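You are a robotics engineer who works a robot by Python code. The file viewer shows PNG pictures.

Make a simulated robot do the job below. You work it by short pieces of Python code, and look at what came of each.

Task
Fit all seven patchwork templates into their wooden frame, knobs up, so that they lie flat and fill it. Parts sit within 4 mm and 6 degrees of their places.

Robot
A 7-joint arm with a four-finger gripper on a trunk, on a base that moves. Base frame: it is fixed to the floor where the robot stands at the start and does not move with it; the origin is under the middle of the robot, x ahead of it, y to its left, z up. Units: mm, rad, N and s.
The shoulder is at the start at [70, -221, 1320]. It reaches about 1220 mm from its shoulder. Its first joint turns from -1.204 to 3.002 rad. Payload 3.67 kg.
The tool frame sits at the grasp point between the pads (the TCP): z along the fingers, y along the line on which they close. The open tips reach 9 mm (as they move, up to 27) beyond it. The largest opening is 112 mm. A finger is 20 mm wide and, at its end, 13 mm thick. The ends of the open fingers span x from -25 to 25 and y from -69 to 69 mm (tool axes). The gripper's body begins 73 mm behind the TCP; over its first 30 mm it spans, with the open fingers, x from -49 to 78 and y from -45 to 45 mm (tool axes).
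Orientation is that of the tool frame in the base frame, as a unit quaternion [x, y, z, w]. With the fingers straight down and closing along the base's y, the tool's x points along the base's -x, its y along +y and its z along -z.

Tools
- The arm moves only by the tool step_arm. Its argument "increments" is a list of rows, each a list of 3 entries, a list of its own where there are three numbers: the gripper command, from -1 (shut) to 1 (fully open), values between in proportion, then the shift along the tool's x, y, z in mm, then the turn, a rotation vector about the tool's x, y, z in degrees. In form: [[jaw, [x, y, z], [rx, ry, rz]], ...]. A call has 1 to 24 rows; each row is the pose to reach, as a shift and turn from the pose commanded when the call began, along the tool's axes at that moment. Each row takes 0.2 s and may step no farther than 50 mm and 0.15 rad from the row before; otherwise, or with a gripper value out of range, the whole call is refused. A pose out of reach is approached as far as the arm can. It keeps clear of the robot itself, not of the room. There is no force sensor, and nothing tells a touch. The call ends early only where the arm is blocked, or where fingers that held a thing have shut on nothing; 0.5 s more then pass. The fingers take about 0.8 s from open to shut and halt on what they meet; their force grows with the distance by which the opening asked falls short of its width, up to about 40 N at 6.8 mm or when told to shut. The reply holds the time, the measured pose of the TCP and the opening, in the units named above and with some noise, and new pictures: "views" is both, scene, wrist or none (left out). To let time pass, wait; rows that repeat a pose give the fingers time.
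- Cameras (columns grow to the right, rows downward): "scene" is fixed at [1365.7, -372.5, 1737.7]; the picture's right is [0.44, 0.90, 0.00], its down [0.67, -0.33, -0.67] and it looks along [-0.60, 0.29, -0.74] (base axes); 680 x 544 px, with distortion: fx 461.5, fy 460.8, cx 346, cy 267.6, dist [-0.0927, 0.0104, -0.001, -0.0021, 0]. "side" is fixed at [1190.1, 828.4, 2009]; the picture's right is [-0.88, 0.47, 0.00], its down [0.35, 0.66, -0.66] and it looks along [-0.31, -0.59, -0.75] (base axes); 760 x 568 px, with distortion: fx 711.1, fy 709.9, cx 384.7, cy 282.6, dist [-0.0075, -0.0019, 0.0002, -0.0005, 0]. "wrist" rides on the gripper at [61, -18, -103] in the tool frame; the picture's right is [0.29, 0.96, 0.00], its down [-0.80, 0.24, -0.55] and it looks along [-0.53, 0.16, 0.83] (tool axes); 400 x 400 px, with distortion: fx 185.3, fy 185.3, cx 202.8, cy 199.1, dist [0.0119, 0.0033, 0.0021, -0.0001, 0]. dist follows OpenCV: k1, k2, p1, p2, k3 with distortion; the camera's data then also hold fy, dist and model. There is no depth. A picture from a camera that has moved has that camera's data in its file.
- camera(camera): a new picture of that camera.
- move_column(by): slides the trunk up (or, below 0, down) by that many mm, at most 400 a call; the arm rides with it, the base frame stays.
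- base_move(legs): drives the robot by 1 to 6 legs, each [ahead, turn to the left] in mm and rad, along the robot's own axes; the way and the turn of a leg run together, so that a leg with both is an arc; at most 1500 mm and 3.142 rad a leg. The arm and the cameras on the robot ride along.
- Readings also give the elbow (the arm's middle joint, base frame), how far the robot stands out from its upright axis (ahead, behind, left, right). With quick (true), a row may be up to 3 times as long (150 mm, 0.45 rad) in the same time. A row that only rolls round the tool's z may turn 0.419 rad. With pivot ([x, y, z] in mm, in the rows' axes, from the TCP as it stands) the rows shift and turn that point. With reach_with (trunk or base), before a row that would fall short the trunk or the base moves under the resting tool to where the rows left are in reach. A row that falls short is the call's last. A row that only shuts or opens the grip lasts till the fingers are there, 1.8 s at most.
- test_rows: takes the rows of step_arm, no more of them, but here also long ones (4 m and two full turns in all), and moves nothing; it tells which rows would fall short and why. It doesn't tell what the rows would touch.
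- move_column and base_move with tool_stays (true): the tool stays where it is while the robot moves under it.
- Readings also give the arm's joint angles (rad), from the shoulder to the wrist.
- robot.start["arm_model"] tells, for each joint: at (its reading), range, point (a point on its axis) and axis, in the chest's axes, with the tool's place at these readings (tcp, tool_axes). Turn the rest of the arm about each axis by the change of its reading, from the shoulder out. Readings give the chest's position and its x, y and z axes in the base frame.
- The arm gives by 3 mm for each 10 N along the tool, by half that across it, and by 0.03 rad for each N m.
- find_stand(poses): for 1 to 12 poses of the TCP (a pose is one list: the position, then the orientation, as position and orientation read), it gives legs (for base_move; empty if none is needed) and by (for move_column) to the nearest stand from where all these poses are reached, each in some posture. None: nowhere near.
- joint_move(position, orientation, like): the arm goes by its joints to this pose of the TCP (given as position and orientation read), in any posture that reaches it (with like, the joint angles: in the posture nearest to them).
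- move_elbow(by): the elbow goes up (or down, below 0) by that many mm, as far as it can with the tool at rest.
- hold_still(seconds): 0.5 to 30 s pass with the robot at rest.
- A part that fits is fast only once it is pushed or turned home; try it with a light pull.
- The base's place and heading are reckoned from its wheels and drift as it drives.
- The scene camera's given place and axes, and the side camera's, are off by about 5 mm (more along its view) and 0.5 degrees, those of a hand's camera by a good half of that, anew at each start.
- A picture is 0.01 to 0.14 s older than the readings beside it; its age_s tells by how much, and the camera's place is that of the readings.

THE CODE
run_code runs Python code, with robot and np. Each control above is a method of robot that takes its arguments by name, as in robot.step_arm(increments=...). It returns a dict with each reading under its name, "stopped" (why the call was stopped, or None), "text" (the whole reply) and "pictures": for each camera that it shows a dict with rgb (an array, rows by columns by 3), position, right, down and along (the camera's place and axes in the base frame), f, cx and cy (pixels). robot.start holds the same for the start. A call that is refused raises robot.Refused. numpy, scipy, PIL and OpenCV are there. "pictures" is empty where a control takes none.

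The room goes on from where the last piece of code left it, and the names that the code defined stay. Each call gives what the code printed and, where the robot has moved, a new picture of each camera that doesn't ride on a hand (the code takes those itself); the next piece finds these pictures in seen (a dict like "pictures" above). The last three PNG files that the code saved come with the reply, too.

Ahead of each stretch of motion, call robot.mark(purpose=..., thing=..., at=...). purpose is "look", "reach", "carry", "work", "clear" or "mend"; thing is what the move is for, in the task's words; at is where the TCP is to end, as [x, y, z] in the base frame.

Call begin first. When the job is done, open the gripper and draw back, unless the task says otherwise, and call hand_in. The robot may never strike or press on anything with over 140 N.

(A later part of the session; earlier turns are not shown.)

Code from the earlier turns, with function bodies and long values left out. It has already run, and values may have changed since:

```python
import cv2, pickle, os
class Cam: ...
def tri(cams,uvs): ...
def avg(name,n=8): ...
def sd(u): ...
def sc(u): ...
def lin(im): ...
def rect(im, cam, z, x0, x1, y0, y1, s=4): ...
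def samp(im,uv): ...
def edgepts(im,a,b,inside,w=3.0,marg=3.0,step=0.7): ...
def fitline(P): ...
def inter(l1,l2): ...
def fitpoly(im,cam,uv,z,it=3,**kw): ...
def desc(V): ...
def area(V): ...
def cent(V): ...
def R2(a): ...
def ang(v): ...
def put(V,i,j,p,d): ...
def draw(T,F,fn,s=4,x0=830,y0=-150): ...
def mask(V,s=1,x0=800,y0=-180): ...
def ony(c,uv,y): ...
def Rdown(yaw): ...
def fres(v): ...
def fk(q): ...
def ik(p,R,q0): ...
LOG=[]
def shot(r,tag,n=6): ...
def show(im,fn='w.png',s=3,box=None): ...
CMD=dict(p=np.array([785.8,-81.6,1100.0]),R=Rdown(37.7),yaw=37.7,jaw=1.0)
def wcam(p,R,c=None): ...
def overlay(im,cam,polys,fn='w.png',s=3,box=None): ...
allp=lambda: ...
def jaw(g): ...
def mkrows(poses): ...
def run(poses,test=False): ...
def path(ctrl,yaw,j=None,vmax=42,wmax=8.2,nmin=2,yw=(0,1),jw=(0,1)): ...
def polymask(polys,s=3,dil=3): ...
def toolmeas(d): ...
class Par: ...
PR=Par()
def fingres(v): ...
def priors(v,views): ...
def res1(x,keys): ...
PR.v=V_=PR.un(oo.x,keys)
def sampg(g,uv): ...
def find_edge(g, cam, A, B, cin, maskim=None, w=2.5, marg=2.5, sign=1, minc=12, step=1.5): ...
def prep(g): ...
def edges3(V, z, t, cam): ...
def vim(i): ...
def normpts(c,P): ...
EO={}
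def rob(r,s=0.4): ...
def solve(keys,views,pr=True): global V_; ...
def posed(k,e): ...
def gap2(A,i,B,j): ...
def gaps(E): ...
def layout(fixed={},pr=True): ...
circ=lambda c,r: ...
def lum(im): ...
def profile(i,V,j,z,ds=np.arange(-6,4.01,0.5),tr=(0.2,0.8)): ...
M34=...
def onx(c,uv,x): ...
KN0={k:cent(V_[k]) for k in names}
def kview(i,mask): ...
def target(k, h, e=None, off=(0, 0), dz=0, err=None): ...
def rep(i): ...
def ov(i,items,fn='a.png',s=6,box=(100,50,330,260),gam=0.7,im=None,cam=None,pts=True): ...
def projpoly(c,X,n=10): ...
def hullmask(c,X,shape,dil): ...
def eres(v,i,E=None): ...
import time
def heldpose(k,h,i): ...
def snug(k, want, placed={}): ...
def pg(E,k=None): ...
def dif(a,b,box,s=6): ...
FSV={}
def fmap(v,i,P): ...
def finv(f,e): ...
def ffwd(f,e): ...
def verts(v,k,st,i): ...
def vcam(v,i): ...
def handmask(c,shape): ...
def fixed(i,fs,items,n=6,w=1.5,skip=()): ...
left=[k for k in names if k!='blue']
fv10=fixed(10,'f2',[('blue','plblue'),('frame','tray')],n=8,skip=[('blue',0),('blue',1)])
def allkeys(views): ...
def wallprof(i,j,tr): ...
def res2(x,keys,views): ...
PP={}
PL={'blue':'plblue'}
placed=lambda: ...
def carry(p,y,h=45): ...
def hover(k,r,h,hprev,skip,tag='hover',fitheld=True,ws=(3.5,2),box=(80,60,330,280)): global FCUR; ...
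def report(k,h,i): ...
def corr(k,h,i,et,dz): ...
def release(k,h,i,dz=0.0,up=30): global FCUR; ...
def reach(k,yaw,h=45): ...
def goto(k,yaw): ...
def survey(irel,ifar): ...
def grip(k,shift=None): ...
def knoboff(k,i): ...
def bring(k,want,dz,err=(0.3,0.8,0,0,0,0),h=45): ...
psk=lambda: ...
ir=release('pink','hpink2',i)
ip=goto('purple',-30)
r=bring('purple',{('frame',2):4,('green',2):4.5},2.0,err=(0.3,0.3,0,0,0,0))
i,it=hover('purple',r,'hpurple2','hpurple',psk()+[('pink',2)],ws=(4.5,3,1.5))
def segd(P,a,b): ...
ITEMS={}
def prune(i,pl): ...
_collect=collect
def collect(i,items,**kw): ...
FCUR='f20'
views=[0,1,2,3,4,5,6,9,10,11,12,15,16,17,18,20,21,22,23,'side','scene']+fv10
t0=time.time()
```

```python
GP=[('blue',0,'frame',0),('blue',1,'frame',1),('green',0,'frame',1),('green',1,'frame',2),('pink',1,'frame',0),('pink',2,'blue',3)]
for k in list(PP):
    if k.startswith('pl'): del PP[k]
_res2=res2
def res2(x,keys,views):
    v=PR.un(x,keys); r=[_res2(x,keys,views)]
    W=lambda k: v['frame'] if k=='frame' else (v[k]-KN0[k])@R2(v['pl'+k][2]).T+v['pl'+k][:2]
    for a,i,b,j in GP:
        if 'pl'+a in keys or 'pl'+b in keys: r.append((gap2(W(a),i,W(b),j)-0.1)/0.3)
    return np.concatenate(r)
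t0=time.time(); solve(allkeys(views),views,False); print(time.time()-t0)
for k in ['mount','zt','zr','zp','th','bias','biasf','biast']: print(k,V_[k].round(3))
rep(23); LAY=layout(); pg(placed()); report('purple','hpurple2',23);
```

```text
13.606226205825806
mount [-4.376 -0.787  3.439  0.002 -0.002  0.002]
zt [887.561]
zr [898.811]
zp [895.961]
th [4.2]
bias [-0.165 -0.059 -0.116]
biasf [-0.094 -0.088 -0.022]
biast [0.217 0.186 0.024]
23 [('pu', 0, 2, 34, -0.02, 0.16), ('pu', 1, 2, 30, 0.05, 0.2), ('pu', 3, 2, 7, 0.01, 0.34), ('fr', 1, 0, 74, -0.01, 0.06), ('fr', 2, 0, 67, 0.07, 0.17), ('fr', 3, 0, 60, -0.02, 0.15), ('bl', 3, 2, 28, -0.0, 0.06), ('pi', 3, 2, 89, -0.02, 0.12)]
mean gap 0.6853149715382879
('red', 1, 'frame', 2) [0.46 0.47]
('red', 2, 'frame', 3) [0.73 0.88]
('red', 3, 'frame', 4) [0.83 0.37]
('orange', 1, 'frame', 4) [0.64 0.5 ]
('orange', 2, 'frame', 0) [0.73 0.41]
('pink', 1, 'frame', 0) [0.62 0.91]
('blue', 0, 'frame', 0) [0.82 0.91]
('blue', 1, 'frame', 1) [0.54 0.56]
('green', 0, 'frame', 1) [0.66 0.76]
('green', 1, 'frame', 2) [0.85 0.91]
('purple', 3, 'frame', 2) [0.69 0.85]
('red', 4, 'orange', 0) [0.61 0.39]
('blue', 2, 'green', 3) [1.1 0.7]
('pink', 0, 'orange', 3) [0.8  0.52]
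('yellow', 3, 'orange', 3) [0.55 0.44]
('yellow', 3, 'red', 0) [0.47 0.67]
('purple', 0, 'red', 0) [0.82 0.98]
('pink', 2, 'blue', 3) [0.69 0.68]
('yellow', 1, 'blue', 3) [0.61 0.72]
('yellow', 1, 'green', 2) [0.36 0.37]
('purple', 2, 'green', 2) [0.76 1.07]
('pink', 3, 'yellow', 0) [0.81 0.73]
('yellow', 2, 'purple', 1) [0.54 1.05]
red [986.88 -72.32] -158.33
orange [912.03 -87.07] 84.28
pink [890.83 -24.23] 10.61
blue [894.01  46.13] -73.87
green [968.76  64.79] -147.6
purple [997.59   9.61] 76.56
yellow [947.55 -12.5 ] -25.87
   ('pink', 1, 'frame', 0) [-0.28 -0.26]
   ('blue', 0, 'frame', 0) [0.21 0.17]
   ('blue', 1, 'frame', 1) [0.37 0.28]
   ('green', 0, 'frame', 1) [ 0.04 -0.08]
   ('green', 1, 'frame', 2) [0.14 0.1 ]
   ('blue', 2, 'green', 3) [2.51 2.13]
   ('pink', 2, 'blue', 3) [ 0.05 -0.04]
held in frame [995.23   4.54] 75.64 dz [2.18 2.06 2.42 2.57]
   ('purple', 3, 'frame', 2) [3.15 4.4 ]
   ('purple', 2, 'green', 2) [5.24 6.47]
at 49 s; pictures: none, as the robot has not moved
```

```python
et=snug('purple',{('frame',2):-0.5,('green',2):-0.6},placed())
p,y=corr('purple','hpurple2',23,et,0.3); y-=0.3; print(p-CMD['p'],y-CMD['yaw'])
r=run(path([p],y,vmax=3.5))
i,it=hover('purple',r,'hpurple3','hpurple2',psk()+[('purple',3),('purple',2)],tag='set',ws=(3,1.5))
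```

```text
[ 3.30369548  7.59040187 -2.00689733] 0.8626248035242696
t 49.7 pos [995.3, 12.6, 928.6] cmd [995.9  13.3 928. ] 45.98 gap 10.7 rot err [-0.04  0.11 -0.19] j [2.138, 0.567, -0.087, 1.478, -0.382, -0.614, -0.356] chest [48.1, 16.0, 1319.6]
cost 34.44776186607334 443
v24 [-0.2623 -1.5641  0.7011  0.0006  0.0031 -0.0055] +- [0.0788 0.0958 0.0787 0.001  0.0012 0.001 ]
hpurple3 [  0.653    0.6839 -31.7358   0.0011  -0.0051   0.543 ] +- [0.0957 0.0792 0.1496 0.004  0.004  0.004 ]
frame [-2.1217  2.3183 -0.0048]
24 [('pu', 0, 2, 33, -0.01, 0.1), ('pu', 1, 2, 30, -0.01, 0.12), ('fr', 1, 0, 75, -0.05, 0.07), ('fr', 2, 0, 62, 0.06, 0.14), ('fr', 3, 0, 50, -0.05, 0.11), ('bl', 3, 2, 30, -0.04, 0.07), ('pi', 3, 2, 84, -0.0, 0.16)]
held in frame [997.55  10.67] 77.05 dz [0.88 0.82 1.16 1.22]
   ('purple', 3, 'frame', 2) [0.9  0.46]
   ('purple', 2, 'green', 2) [0.53 0.52]
at 50 s; pictures: scene, side, a.png, b.png
```

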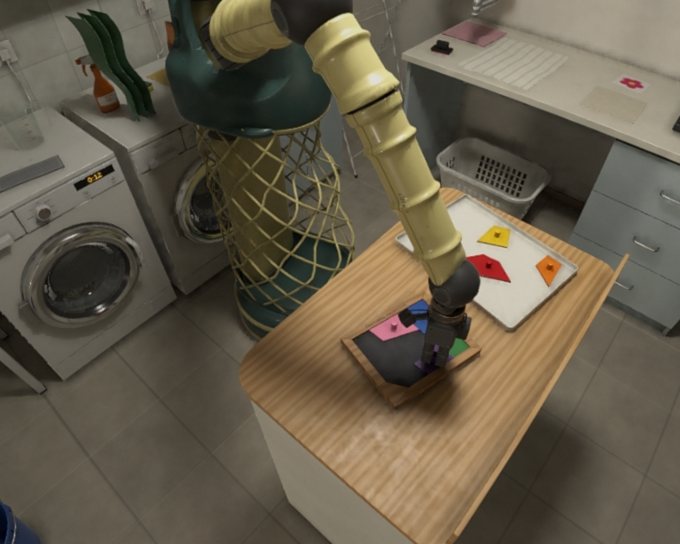

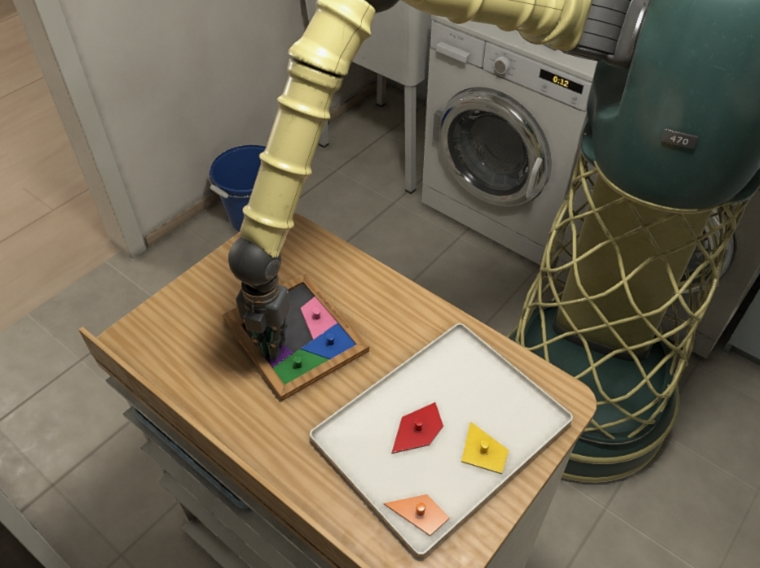

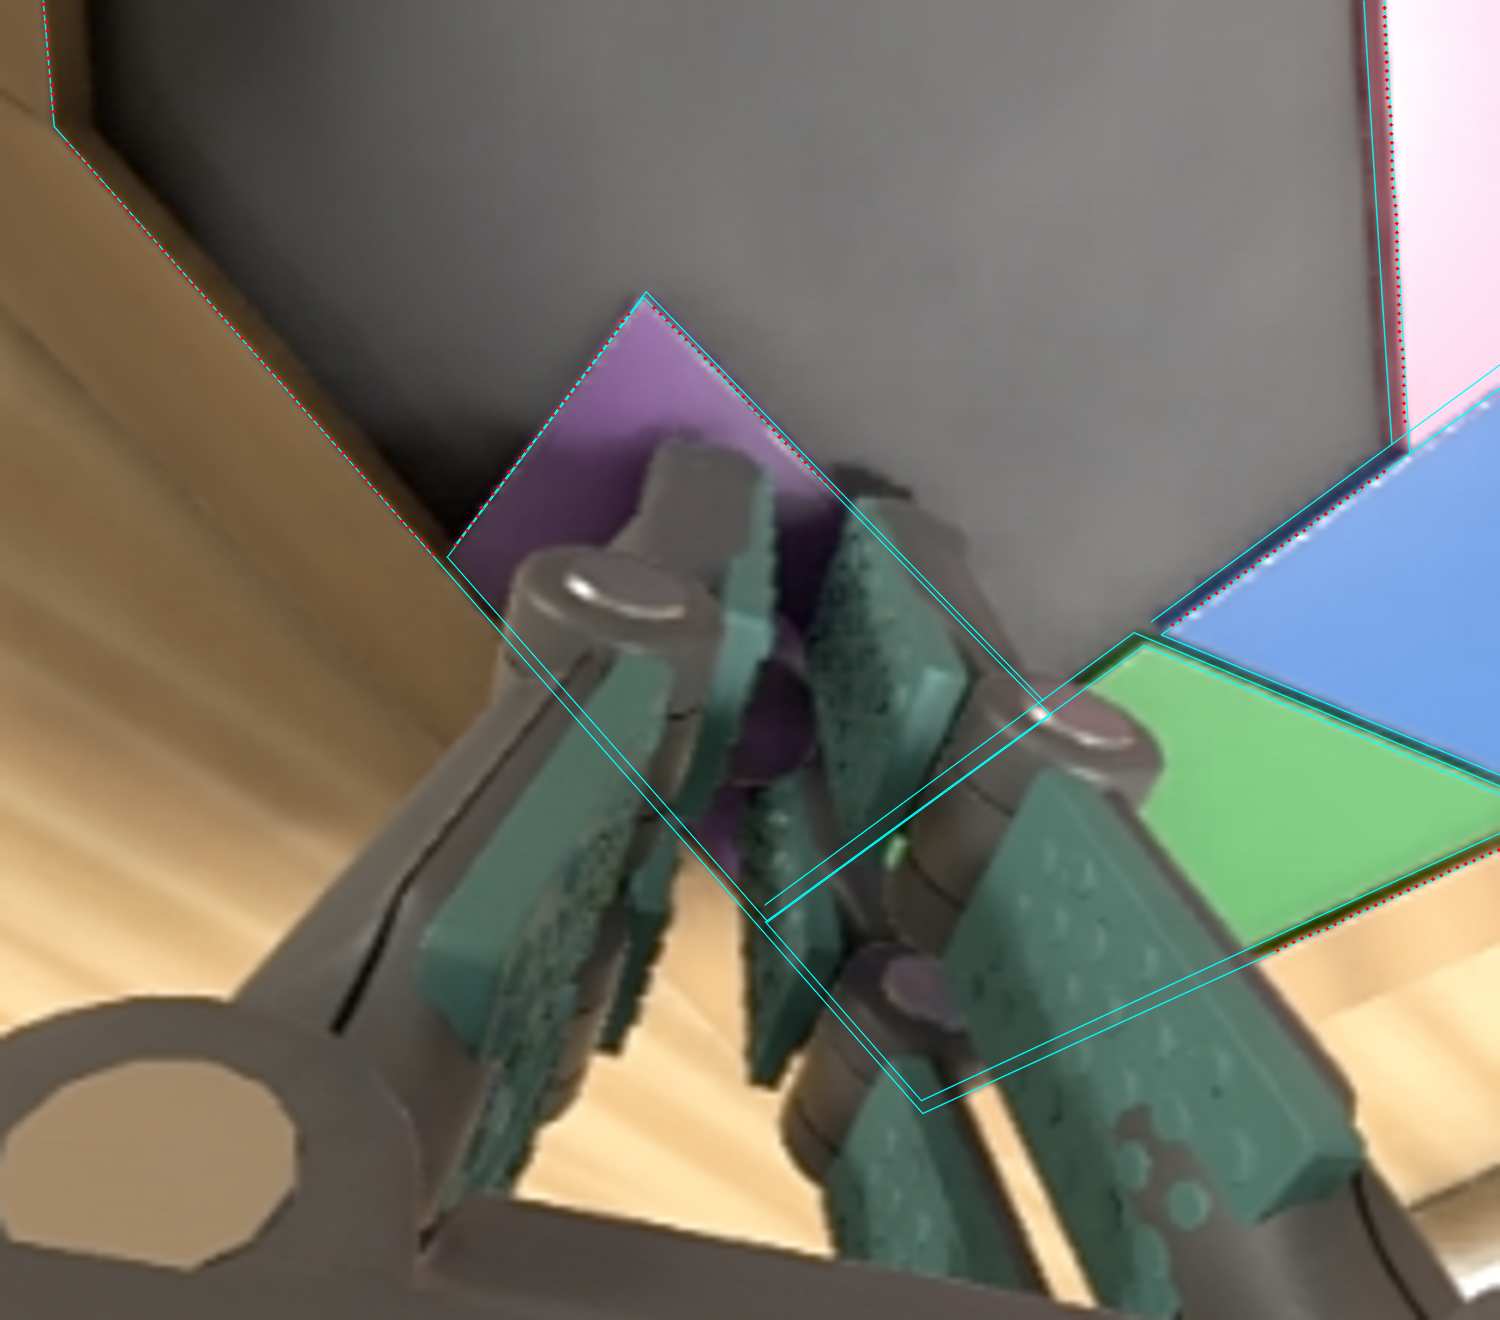

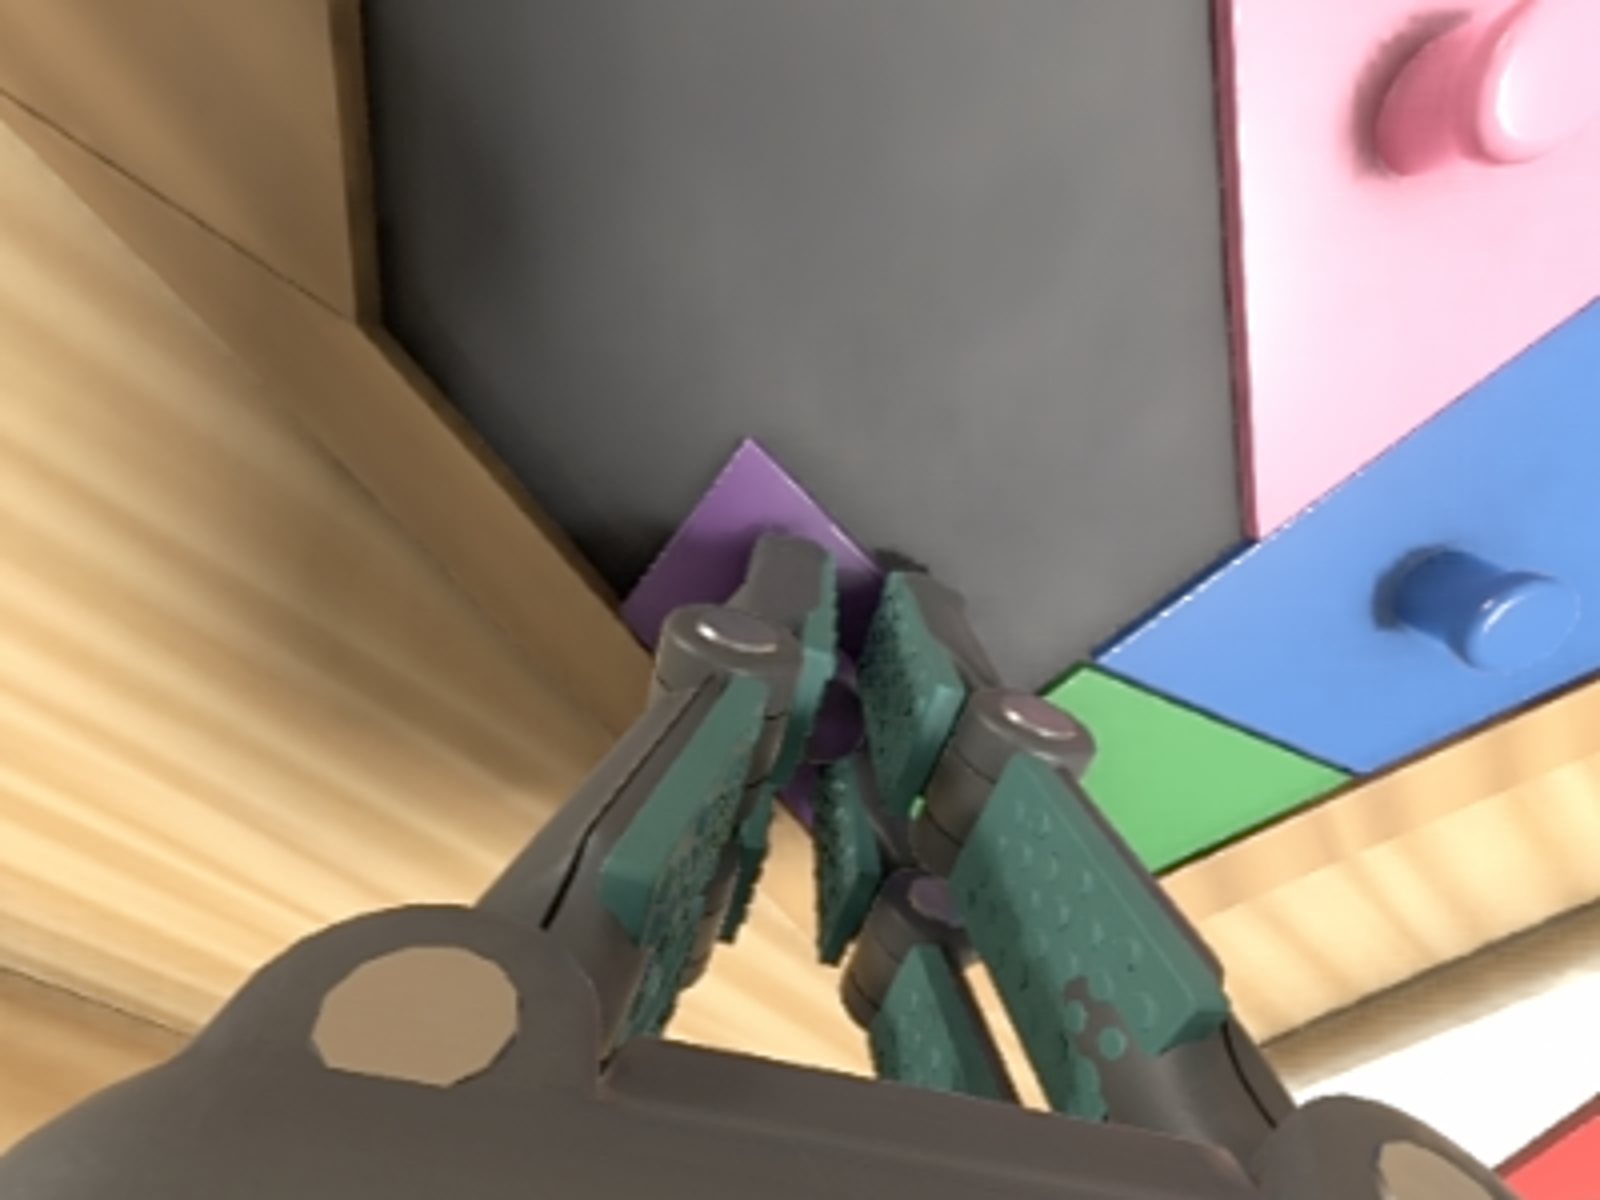

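```python
def release(k,h,i,sh=None,up=30):
    global FCUR
    e,z=heldpose(k,h,i); e=finv(V_[FSV[i]],e)
    if sh is not None: e[:2]+=np.array(sh[:2])
    V_['pl'+k]=e; PL[k]='pl'+k
    p=CMD['p']+(0 if sh is None else np.array(sh)); y=CMD['yaw']
    robot.mark(purpose='clear',thing=k+' patchwork template',at=[float(a) for a in (p+[0,0,up]).round(1)])
    r=run(([(p,y,-1.0)] if sh is not None else [])+[(p,y,jaw(18)),(p,y,jaw(34)),(p+[0,0,10],y,jaw(34)),(p+[0,0,up],y,jaw(34))])
    d=shot(r,'rel'+k,10); i=len(LOG)-1; kview(i,M34); V_['v%d'%i]=np.array([-.5,.5,.5,0,0,0.])
    fn='f%d'%i; V_[fn]=V_[FCUR].copy(); FSV[i]=fn; FCUR=fn
    for a,s in PL.items(): PP[s]=(V_[s].copy(),np.array([.6,.6,.01]) if a==k else np.array([.2,.2,.003]))
    return i
def reach(k,yaw,h=45):
    g=np.r_[cent(V_[k])-R2(np.radians(yaw))@[0.9,0.4]-[0.2,1.3],919.6]; p0=CMD['p'].copy()
    top=max(p0[2],g[2]+h)+15
    ps=path([np.r_[p0[:2]*0.85+g[:2]*0.15,top],np.r_[p0[:2]*0.1+g[:2]*0.9,top+10],g+[0,0,h+20],g+[0,0,20]],yaw,jaw(34),yw=(0,0.92))
    return ps[:-1]+[(g+[0,0,11],yaw,jaw(34)),(g,yaw,jaw(34))]
for k in ['blue','green','pink','purple']: print(k,(V_['h'+k][:2]+R2(V_['h'+k][5])@(cent(V_[k])-KN0[k])).round(2))
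for k in left: KN0[k]=cent(V_[k])
LAY=layout(pr=False)
ir=release('purple','hpurple3',i,(0.3,0.5,-0.5))
ip=goto('yellow',-44)
fv=survey(ir,ip); print(knoboff('yellow',ip))
```

```text
blue [0.66 0.31]
green [0.66 0.12]
pink [ 1.17 -0.  ]
purple [0.63 0.03]
t 51.6 pos [996.3, 13.9, 957.4] cmd [996.2  13.8 957.5] 45.98 gap 33.7 rot err [-0.09  0.21  0.07] j [2.189, 0.559, -0.101, 1.496, -0.382, -0.644, -0.361] chest [47.8, 16.4, 1319.5]
t 55.3 pos [749.5, 377.3, 919.1] cmd [748.9 375.7 919.6] -44 gap 33.7 rot err [-0.17  0.19  0.06] j [2.107, -0.253, -0.103, 1.642, 0.461, -0.508, 1.18] chest [47.6, 16.7, 1319.3]
cost 39.21979255465807 169
v26 [ 0.1776  1.7815  0.1274 -0.0005  0.0053  0.0037] +- [0.0752 0.1373 0.1688 0.001  0.0011 0.0008]
26 [('re', 2, 1, 21, -0.03, 0.06), ('re', 3, 1, 9, -0.23, 0.08), ('or', 1, 1, 6, 0.11, 0.05), ('or', 2, 0, 16, -0.02, 0.2), ('or', 3, 0, 12, 0.07, 0.04), ('ye', 0, 1, 6, -0.11, 0.04), ('ye', 3, 0, 26, -0.12, 0.11)]
cost 37.07398640836797 559
v25 [-0.7484  0.8135  0.9208 -0.0017  0.0039  0.0007] +- [0.1218 0.1431 0.1115 0.0011 0.0012 0.0008]
plblue [893.2746  46.3068  -1.2886] +- [0.1424 0.0996 0.002 ]
plgreen [969.433   65.578   -2.5744] +- [0.1455 0.1457 0.0024]
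plpink [889.8374 -23.5424   0.1864] +- [0.0782 0.1559 0.0019]
plpurple [997.9206  11.0582   1.3377] +- [0.1027 0.1206 0.0036]
frame [-2.0923  2.5366 -0.0019]
25 [('fr', 0, 0, 92, 0.01, 0.1), ('fr', 1, 0, 69, -0.04, 0.11), ('fr', 2, 0, 83, 0.04, 0.07), ('fr', 3, 0, 47, 0.0, 0.16), ('bl', 3, 2, 25, 0.04, 0.08), ('pi', 3, 2, 78, 0.01, 0.15), ('pu', 0, 2, 27, -0.03, 0.16), ('pu', 1, 2, 41, -0.02, 0.21)]
   ('pink', 1, 'frame', 0) [-0.21 -0.01]
   ('blue', 0, 'frame', 0) [0.13 0.18]
   ('blue', 1, 'frame', 1) [0.29 0.27]
   ('green', 0, 'frame', 1) [ 0.08 -0.01]
   ('green', 1, 'frame', 2) [0.12 0.1 ]
   ('purple', 3, 'frame', 2) [0.22 0.27]
   ('blue', 2, 'green', 3) [2.49 2.17]
   ('pink', 2, 'blue', 3) [0.12 0.08]
   ('purple', 2, 'green', 2) [0.04 0.37]
[-0.02480989 -0.26140197]
at 55 s; pictures: scene, side, c.png, a.png, b.png
```

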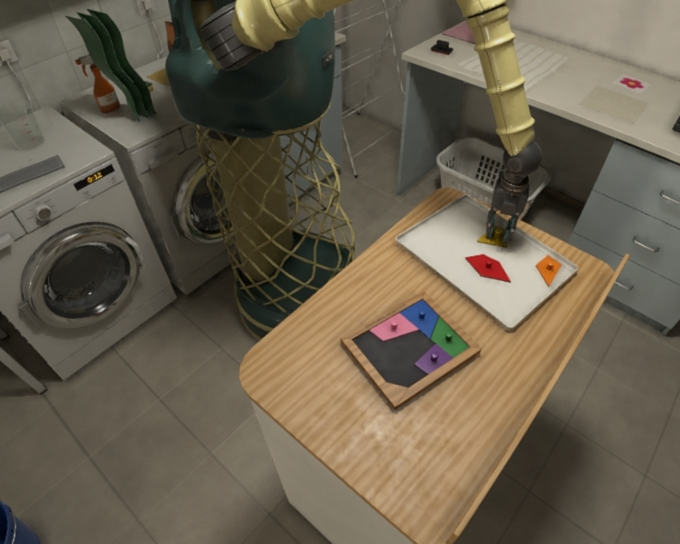

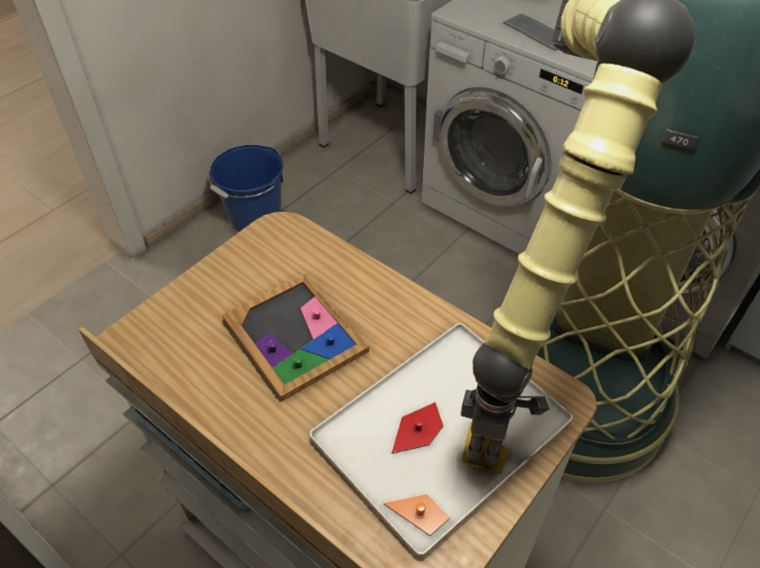

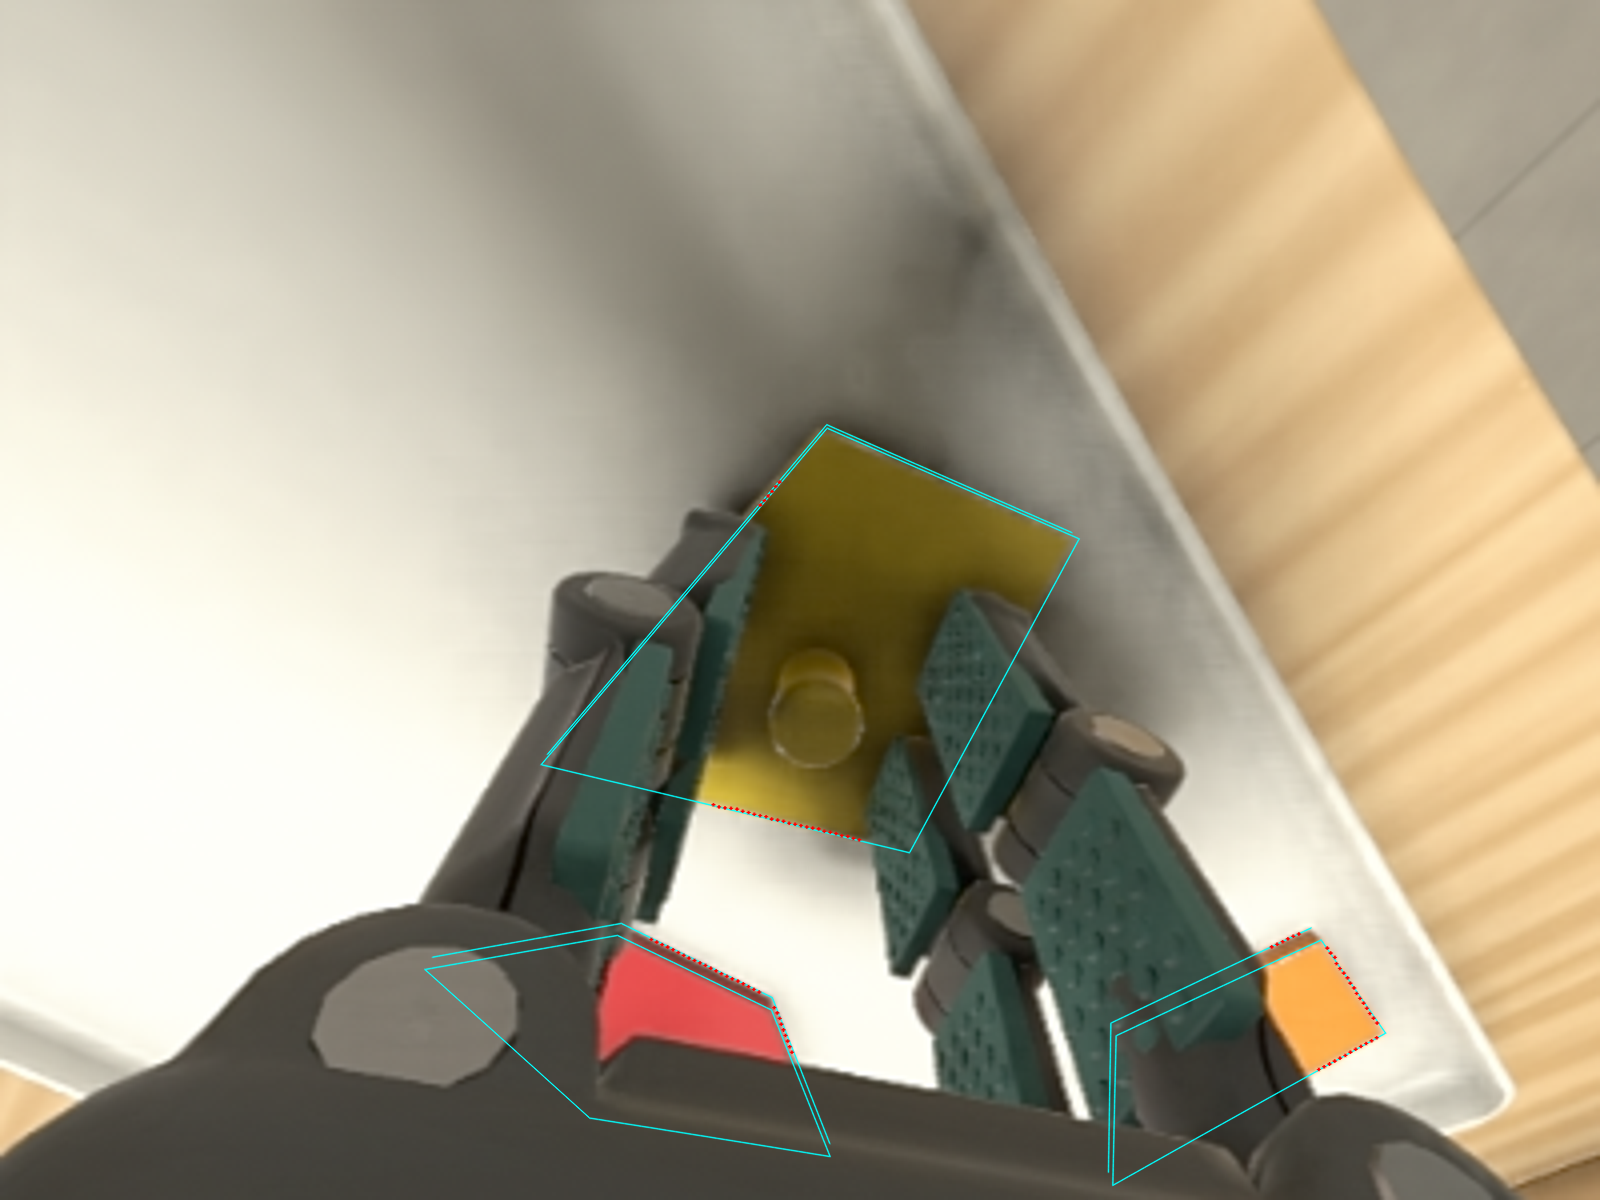

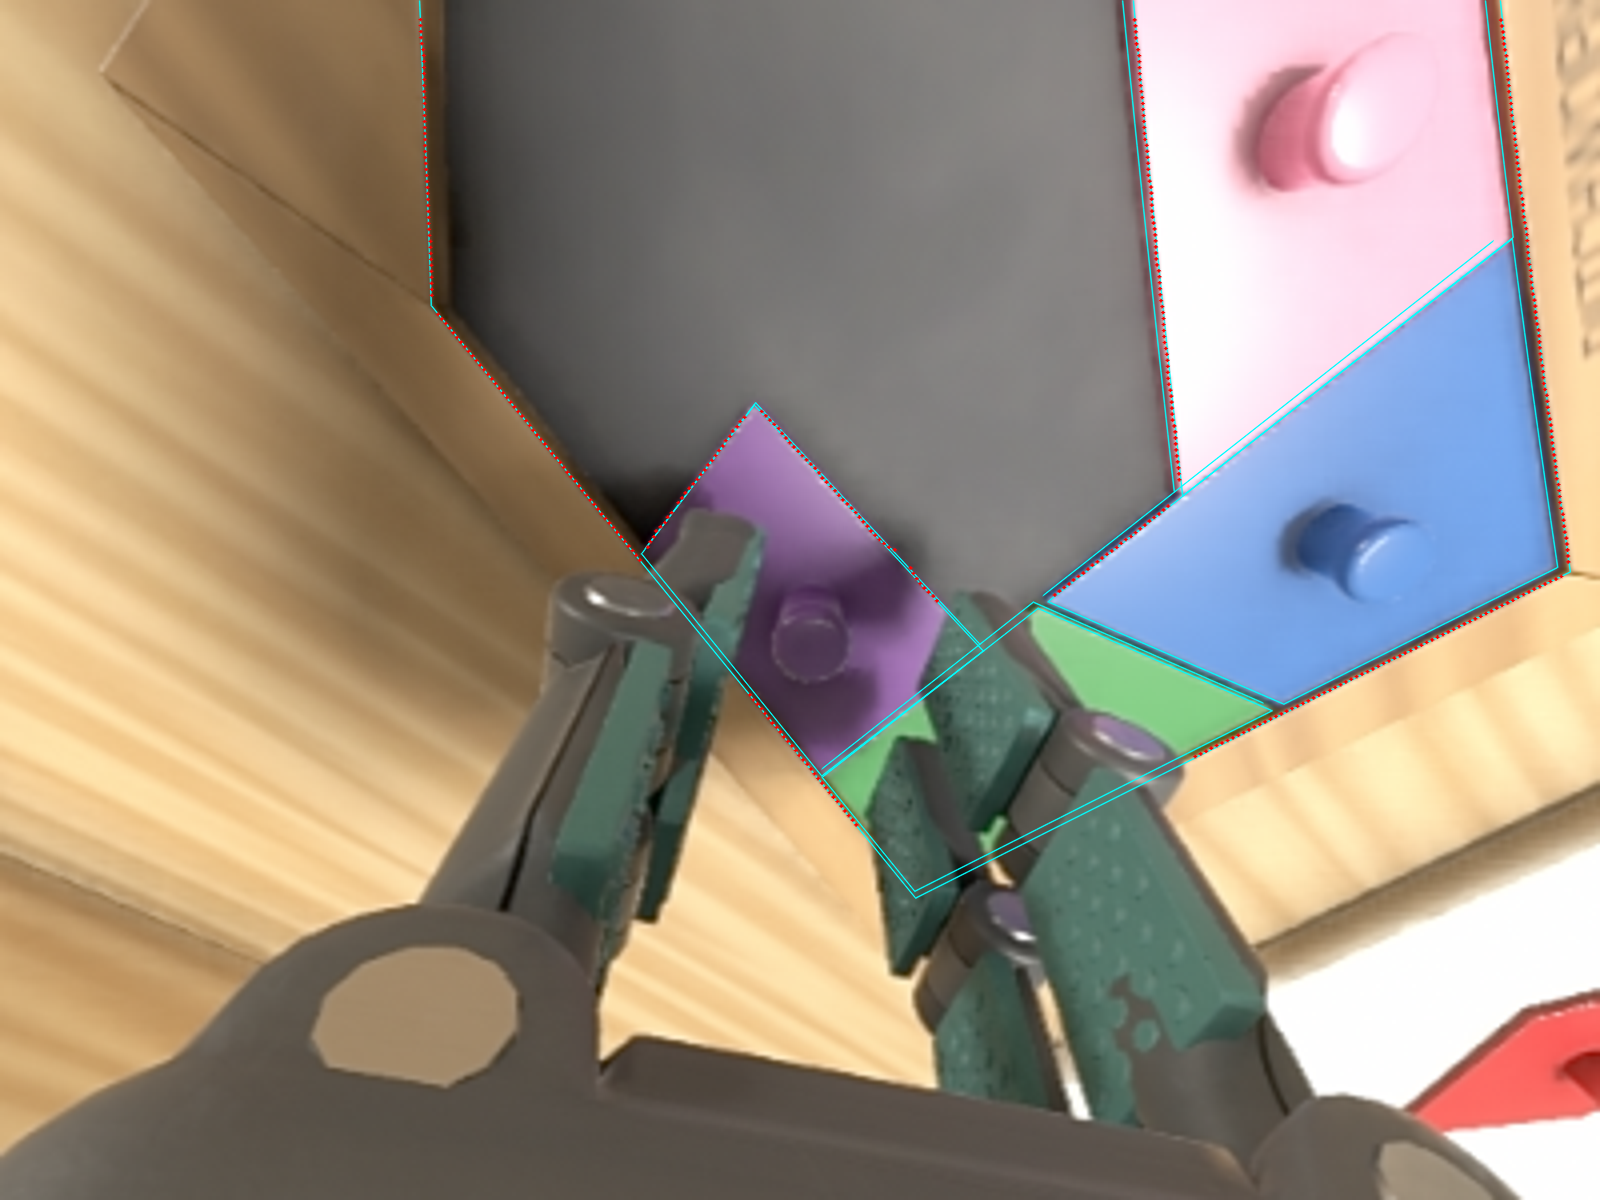

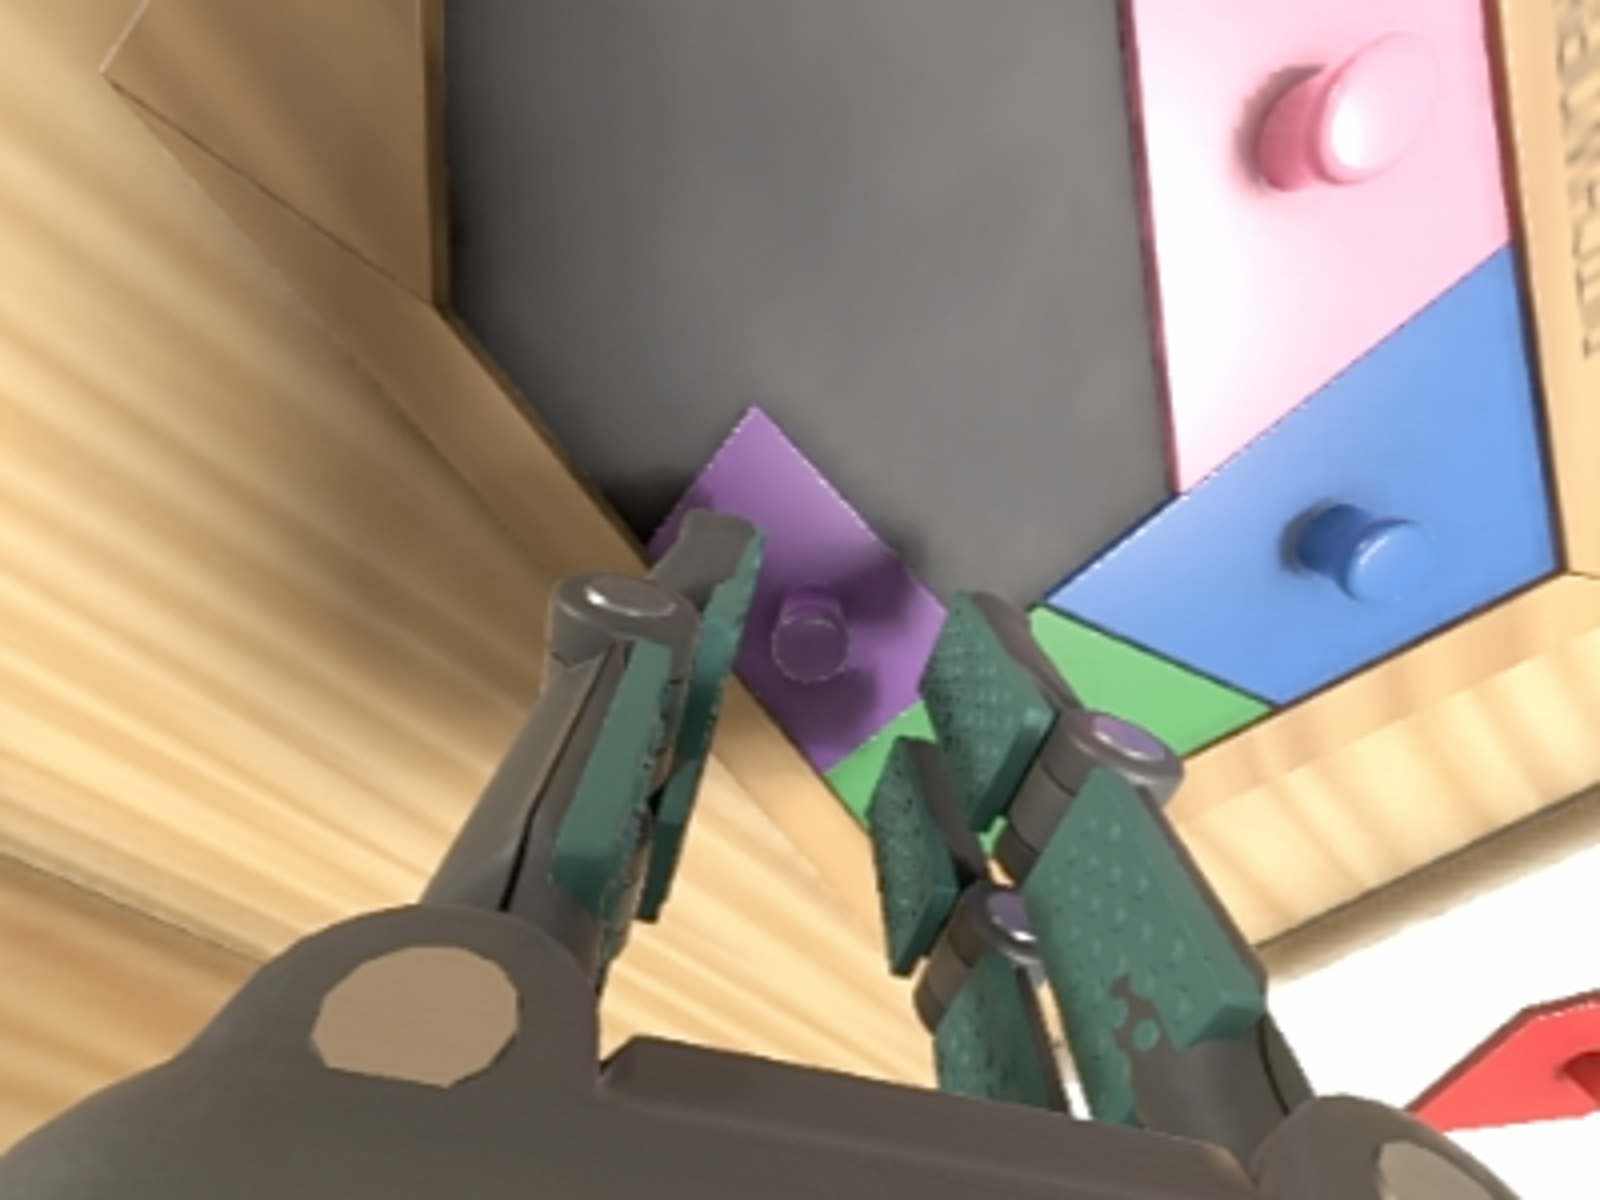

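```python
GP+= [('purple',3,'frame',2),('purple',2,'green',2)]
_lum=lum
lum=lambda im: im[...,2]
i=grip('yellow')
lum=_lum
assert 9.5<LOG[i]['gap']<13
os.replace('a.png','c.png')
want={('blue',3):11,('green',2):11,('pink',3):3.6,('purple',1):3.6}
pg({**placed(),'yellow':snug('yellow',want,placed())},'yellow')
r=bring('yellow',want,2.0,err=(0.3,0.5,0,0,0,0))
i,it=hover('yellow',r,'hyellow2','hyellow',psk(),ws=(3.5,2.5,1.5))
```

```text
t 55.8 pos [749.7, 377.2, 919.1] cmd [748.9 375.7 919.6] -44 gap 11.1 rot err [-0.06  0.15  0.06] j [2.107, -0.253, -0.103, 1.642, 0.461, -0.508, 1.18] chest [47.5, 16.6, 1319.2]
cost 78.25008432062494 264
v27 [ 0.2625  2.0781  0.2335 -0.0018  0.0057  0.0023] +- [0.181  0.166  0.1446 0.0011 0.001  0.001 ]
hyellow [  1.542    0.2868 -32.3931   0.0014   0.0016   0.7859] +- [0.0612 0.0685 0.146  0.0036 0.0035 0.002 ]
27 [('ye', 0, 1, 58, -0.04, 0.21), ('ye', 1, 1, 42, -0.06, 0.36), ('ye', 2, 0, 16, -0.01, 1.0), ('ye', 3, 0, 5, -0.03, 0.14), ('re', 2, 1, 9, 0.06, 0.06), ('re', 3, 1, 9, -0.03, 0.1), ('or', 1, 1, 12, 0.09, 0.05), ('or', 2, 0, 16, -0.06, 0.1), ('or', 3, 0, 16, 0.12, 0.03)]
turn in grip 1.026778528672125
   ('yellow', 1, 'blue', 3) [11.03 11.09]
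   ('yellow', 1, 'green', 2) [10.86 10.87]
   ('pink', 3, 'yellow', 0) [3.79 3.8 ]
   ('yellow', 2, 'purple', 1) [3.59 3.98]
[944.28813796 -20.25258498 930.3539368 ] -70.8741528603843 17
t 59.8 pos [944.8, -20.2, 929.8] cmd [944.3 -20.3 930.4] -70.87 gap 11.1 rot err [-0.12  0.23 -0.  ] j [2.133, 0.291, -0.428, 1.649, 0.44, -0.518, 1.033] chest [48.0, 16.2, 1319.3]
cost 69.98965834452282 716
v28 [-0.3036 -0.2215  0.0403  0.      0.0068  0.0013] +- [0.0575 0.0505 0.0479 0.0006 0.0009 0.0006]
hyellow2 [  1.0664   0.064  -32.202    0.0019  -0.0008   0.783 ] +- [0.0513 0.0582 0.1101 0.0033 0.0032 0.0019]
frame [-2.1277  2.6301 -0.0008]
28 [('ye', 0, 2, 60, 0.08, 0.13), ('ye', 1, 2, 43, 0.03, 0.15), ('ye', 2, 2, 24, 0.08, 0.09), ('ye', 3, 2, 5, 0.07, 0.05), ('fr', 0, 0, 139, -0.05, 0.08), ('fr', 1, 0, 46, 0.09, 0.2), ('fr', 2, 0, 94, -0.1, 0.08), ('fr', 3, 0, 5, -0.01, 0.17), ('fr', 4, 0, 40, 0.29, 0.09), ('bl', 3, 2, 29, 0.28, 0.14), ('gr', 2, 2, 10, 0.01, 0.1), ('pi', 0, 2, 34, -0.51, 0.11), ('pi', 3, 2, 72, 0.03, 0.13), ('pu', 1, 2, 36, -0.02, 0.09)]
held in frame [946.31 -24.09] -25.89 dz [2.4  2.35 2.13 2.04]
   ('yellow', 1, 'blue', 3) [11.1  11.25]
   ('yellow', 1, 'green', 2) [11.03 11.06]
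   ('pink', 3, 'yellow', 0) [2.76 2.58]
   ('yellow', 2, 'purple', 1) [4.73 5.28]
at 60 s; pictures: scene, side, c.png, a.png, b.png
```

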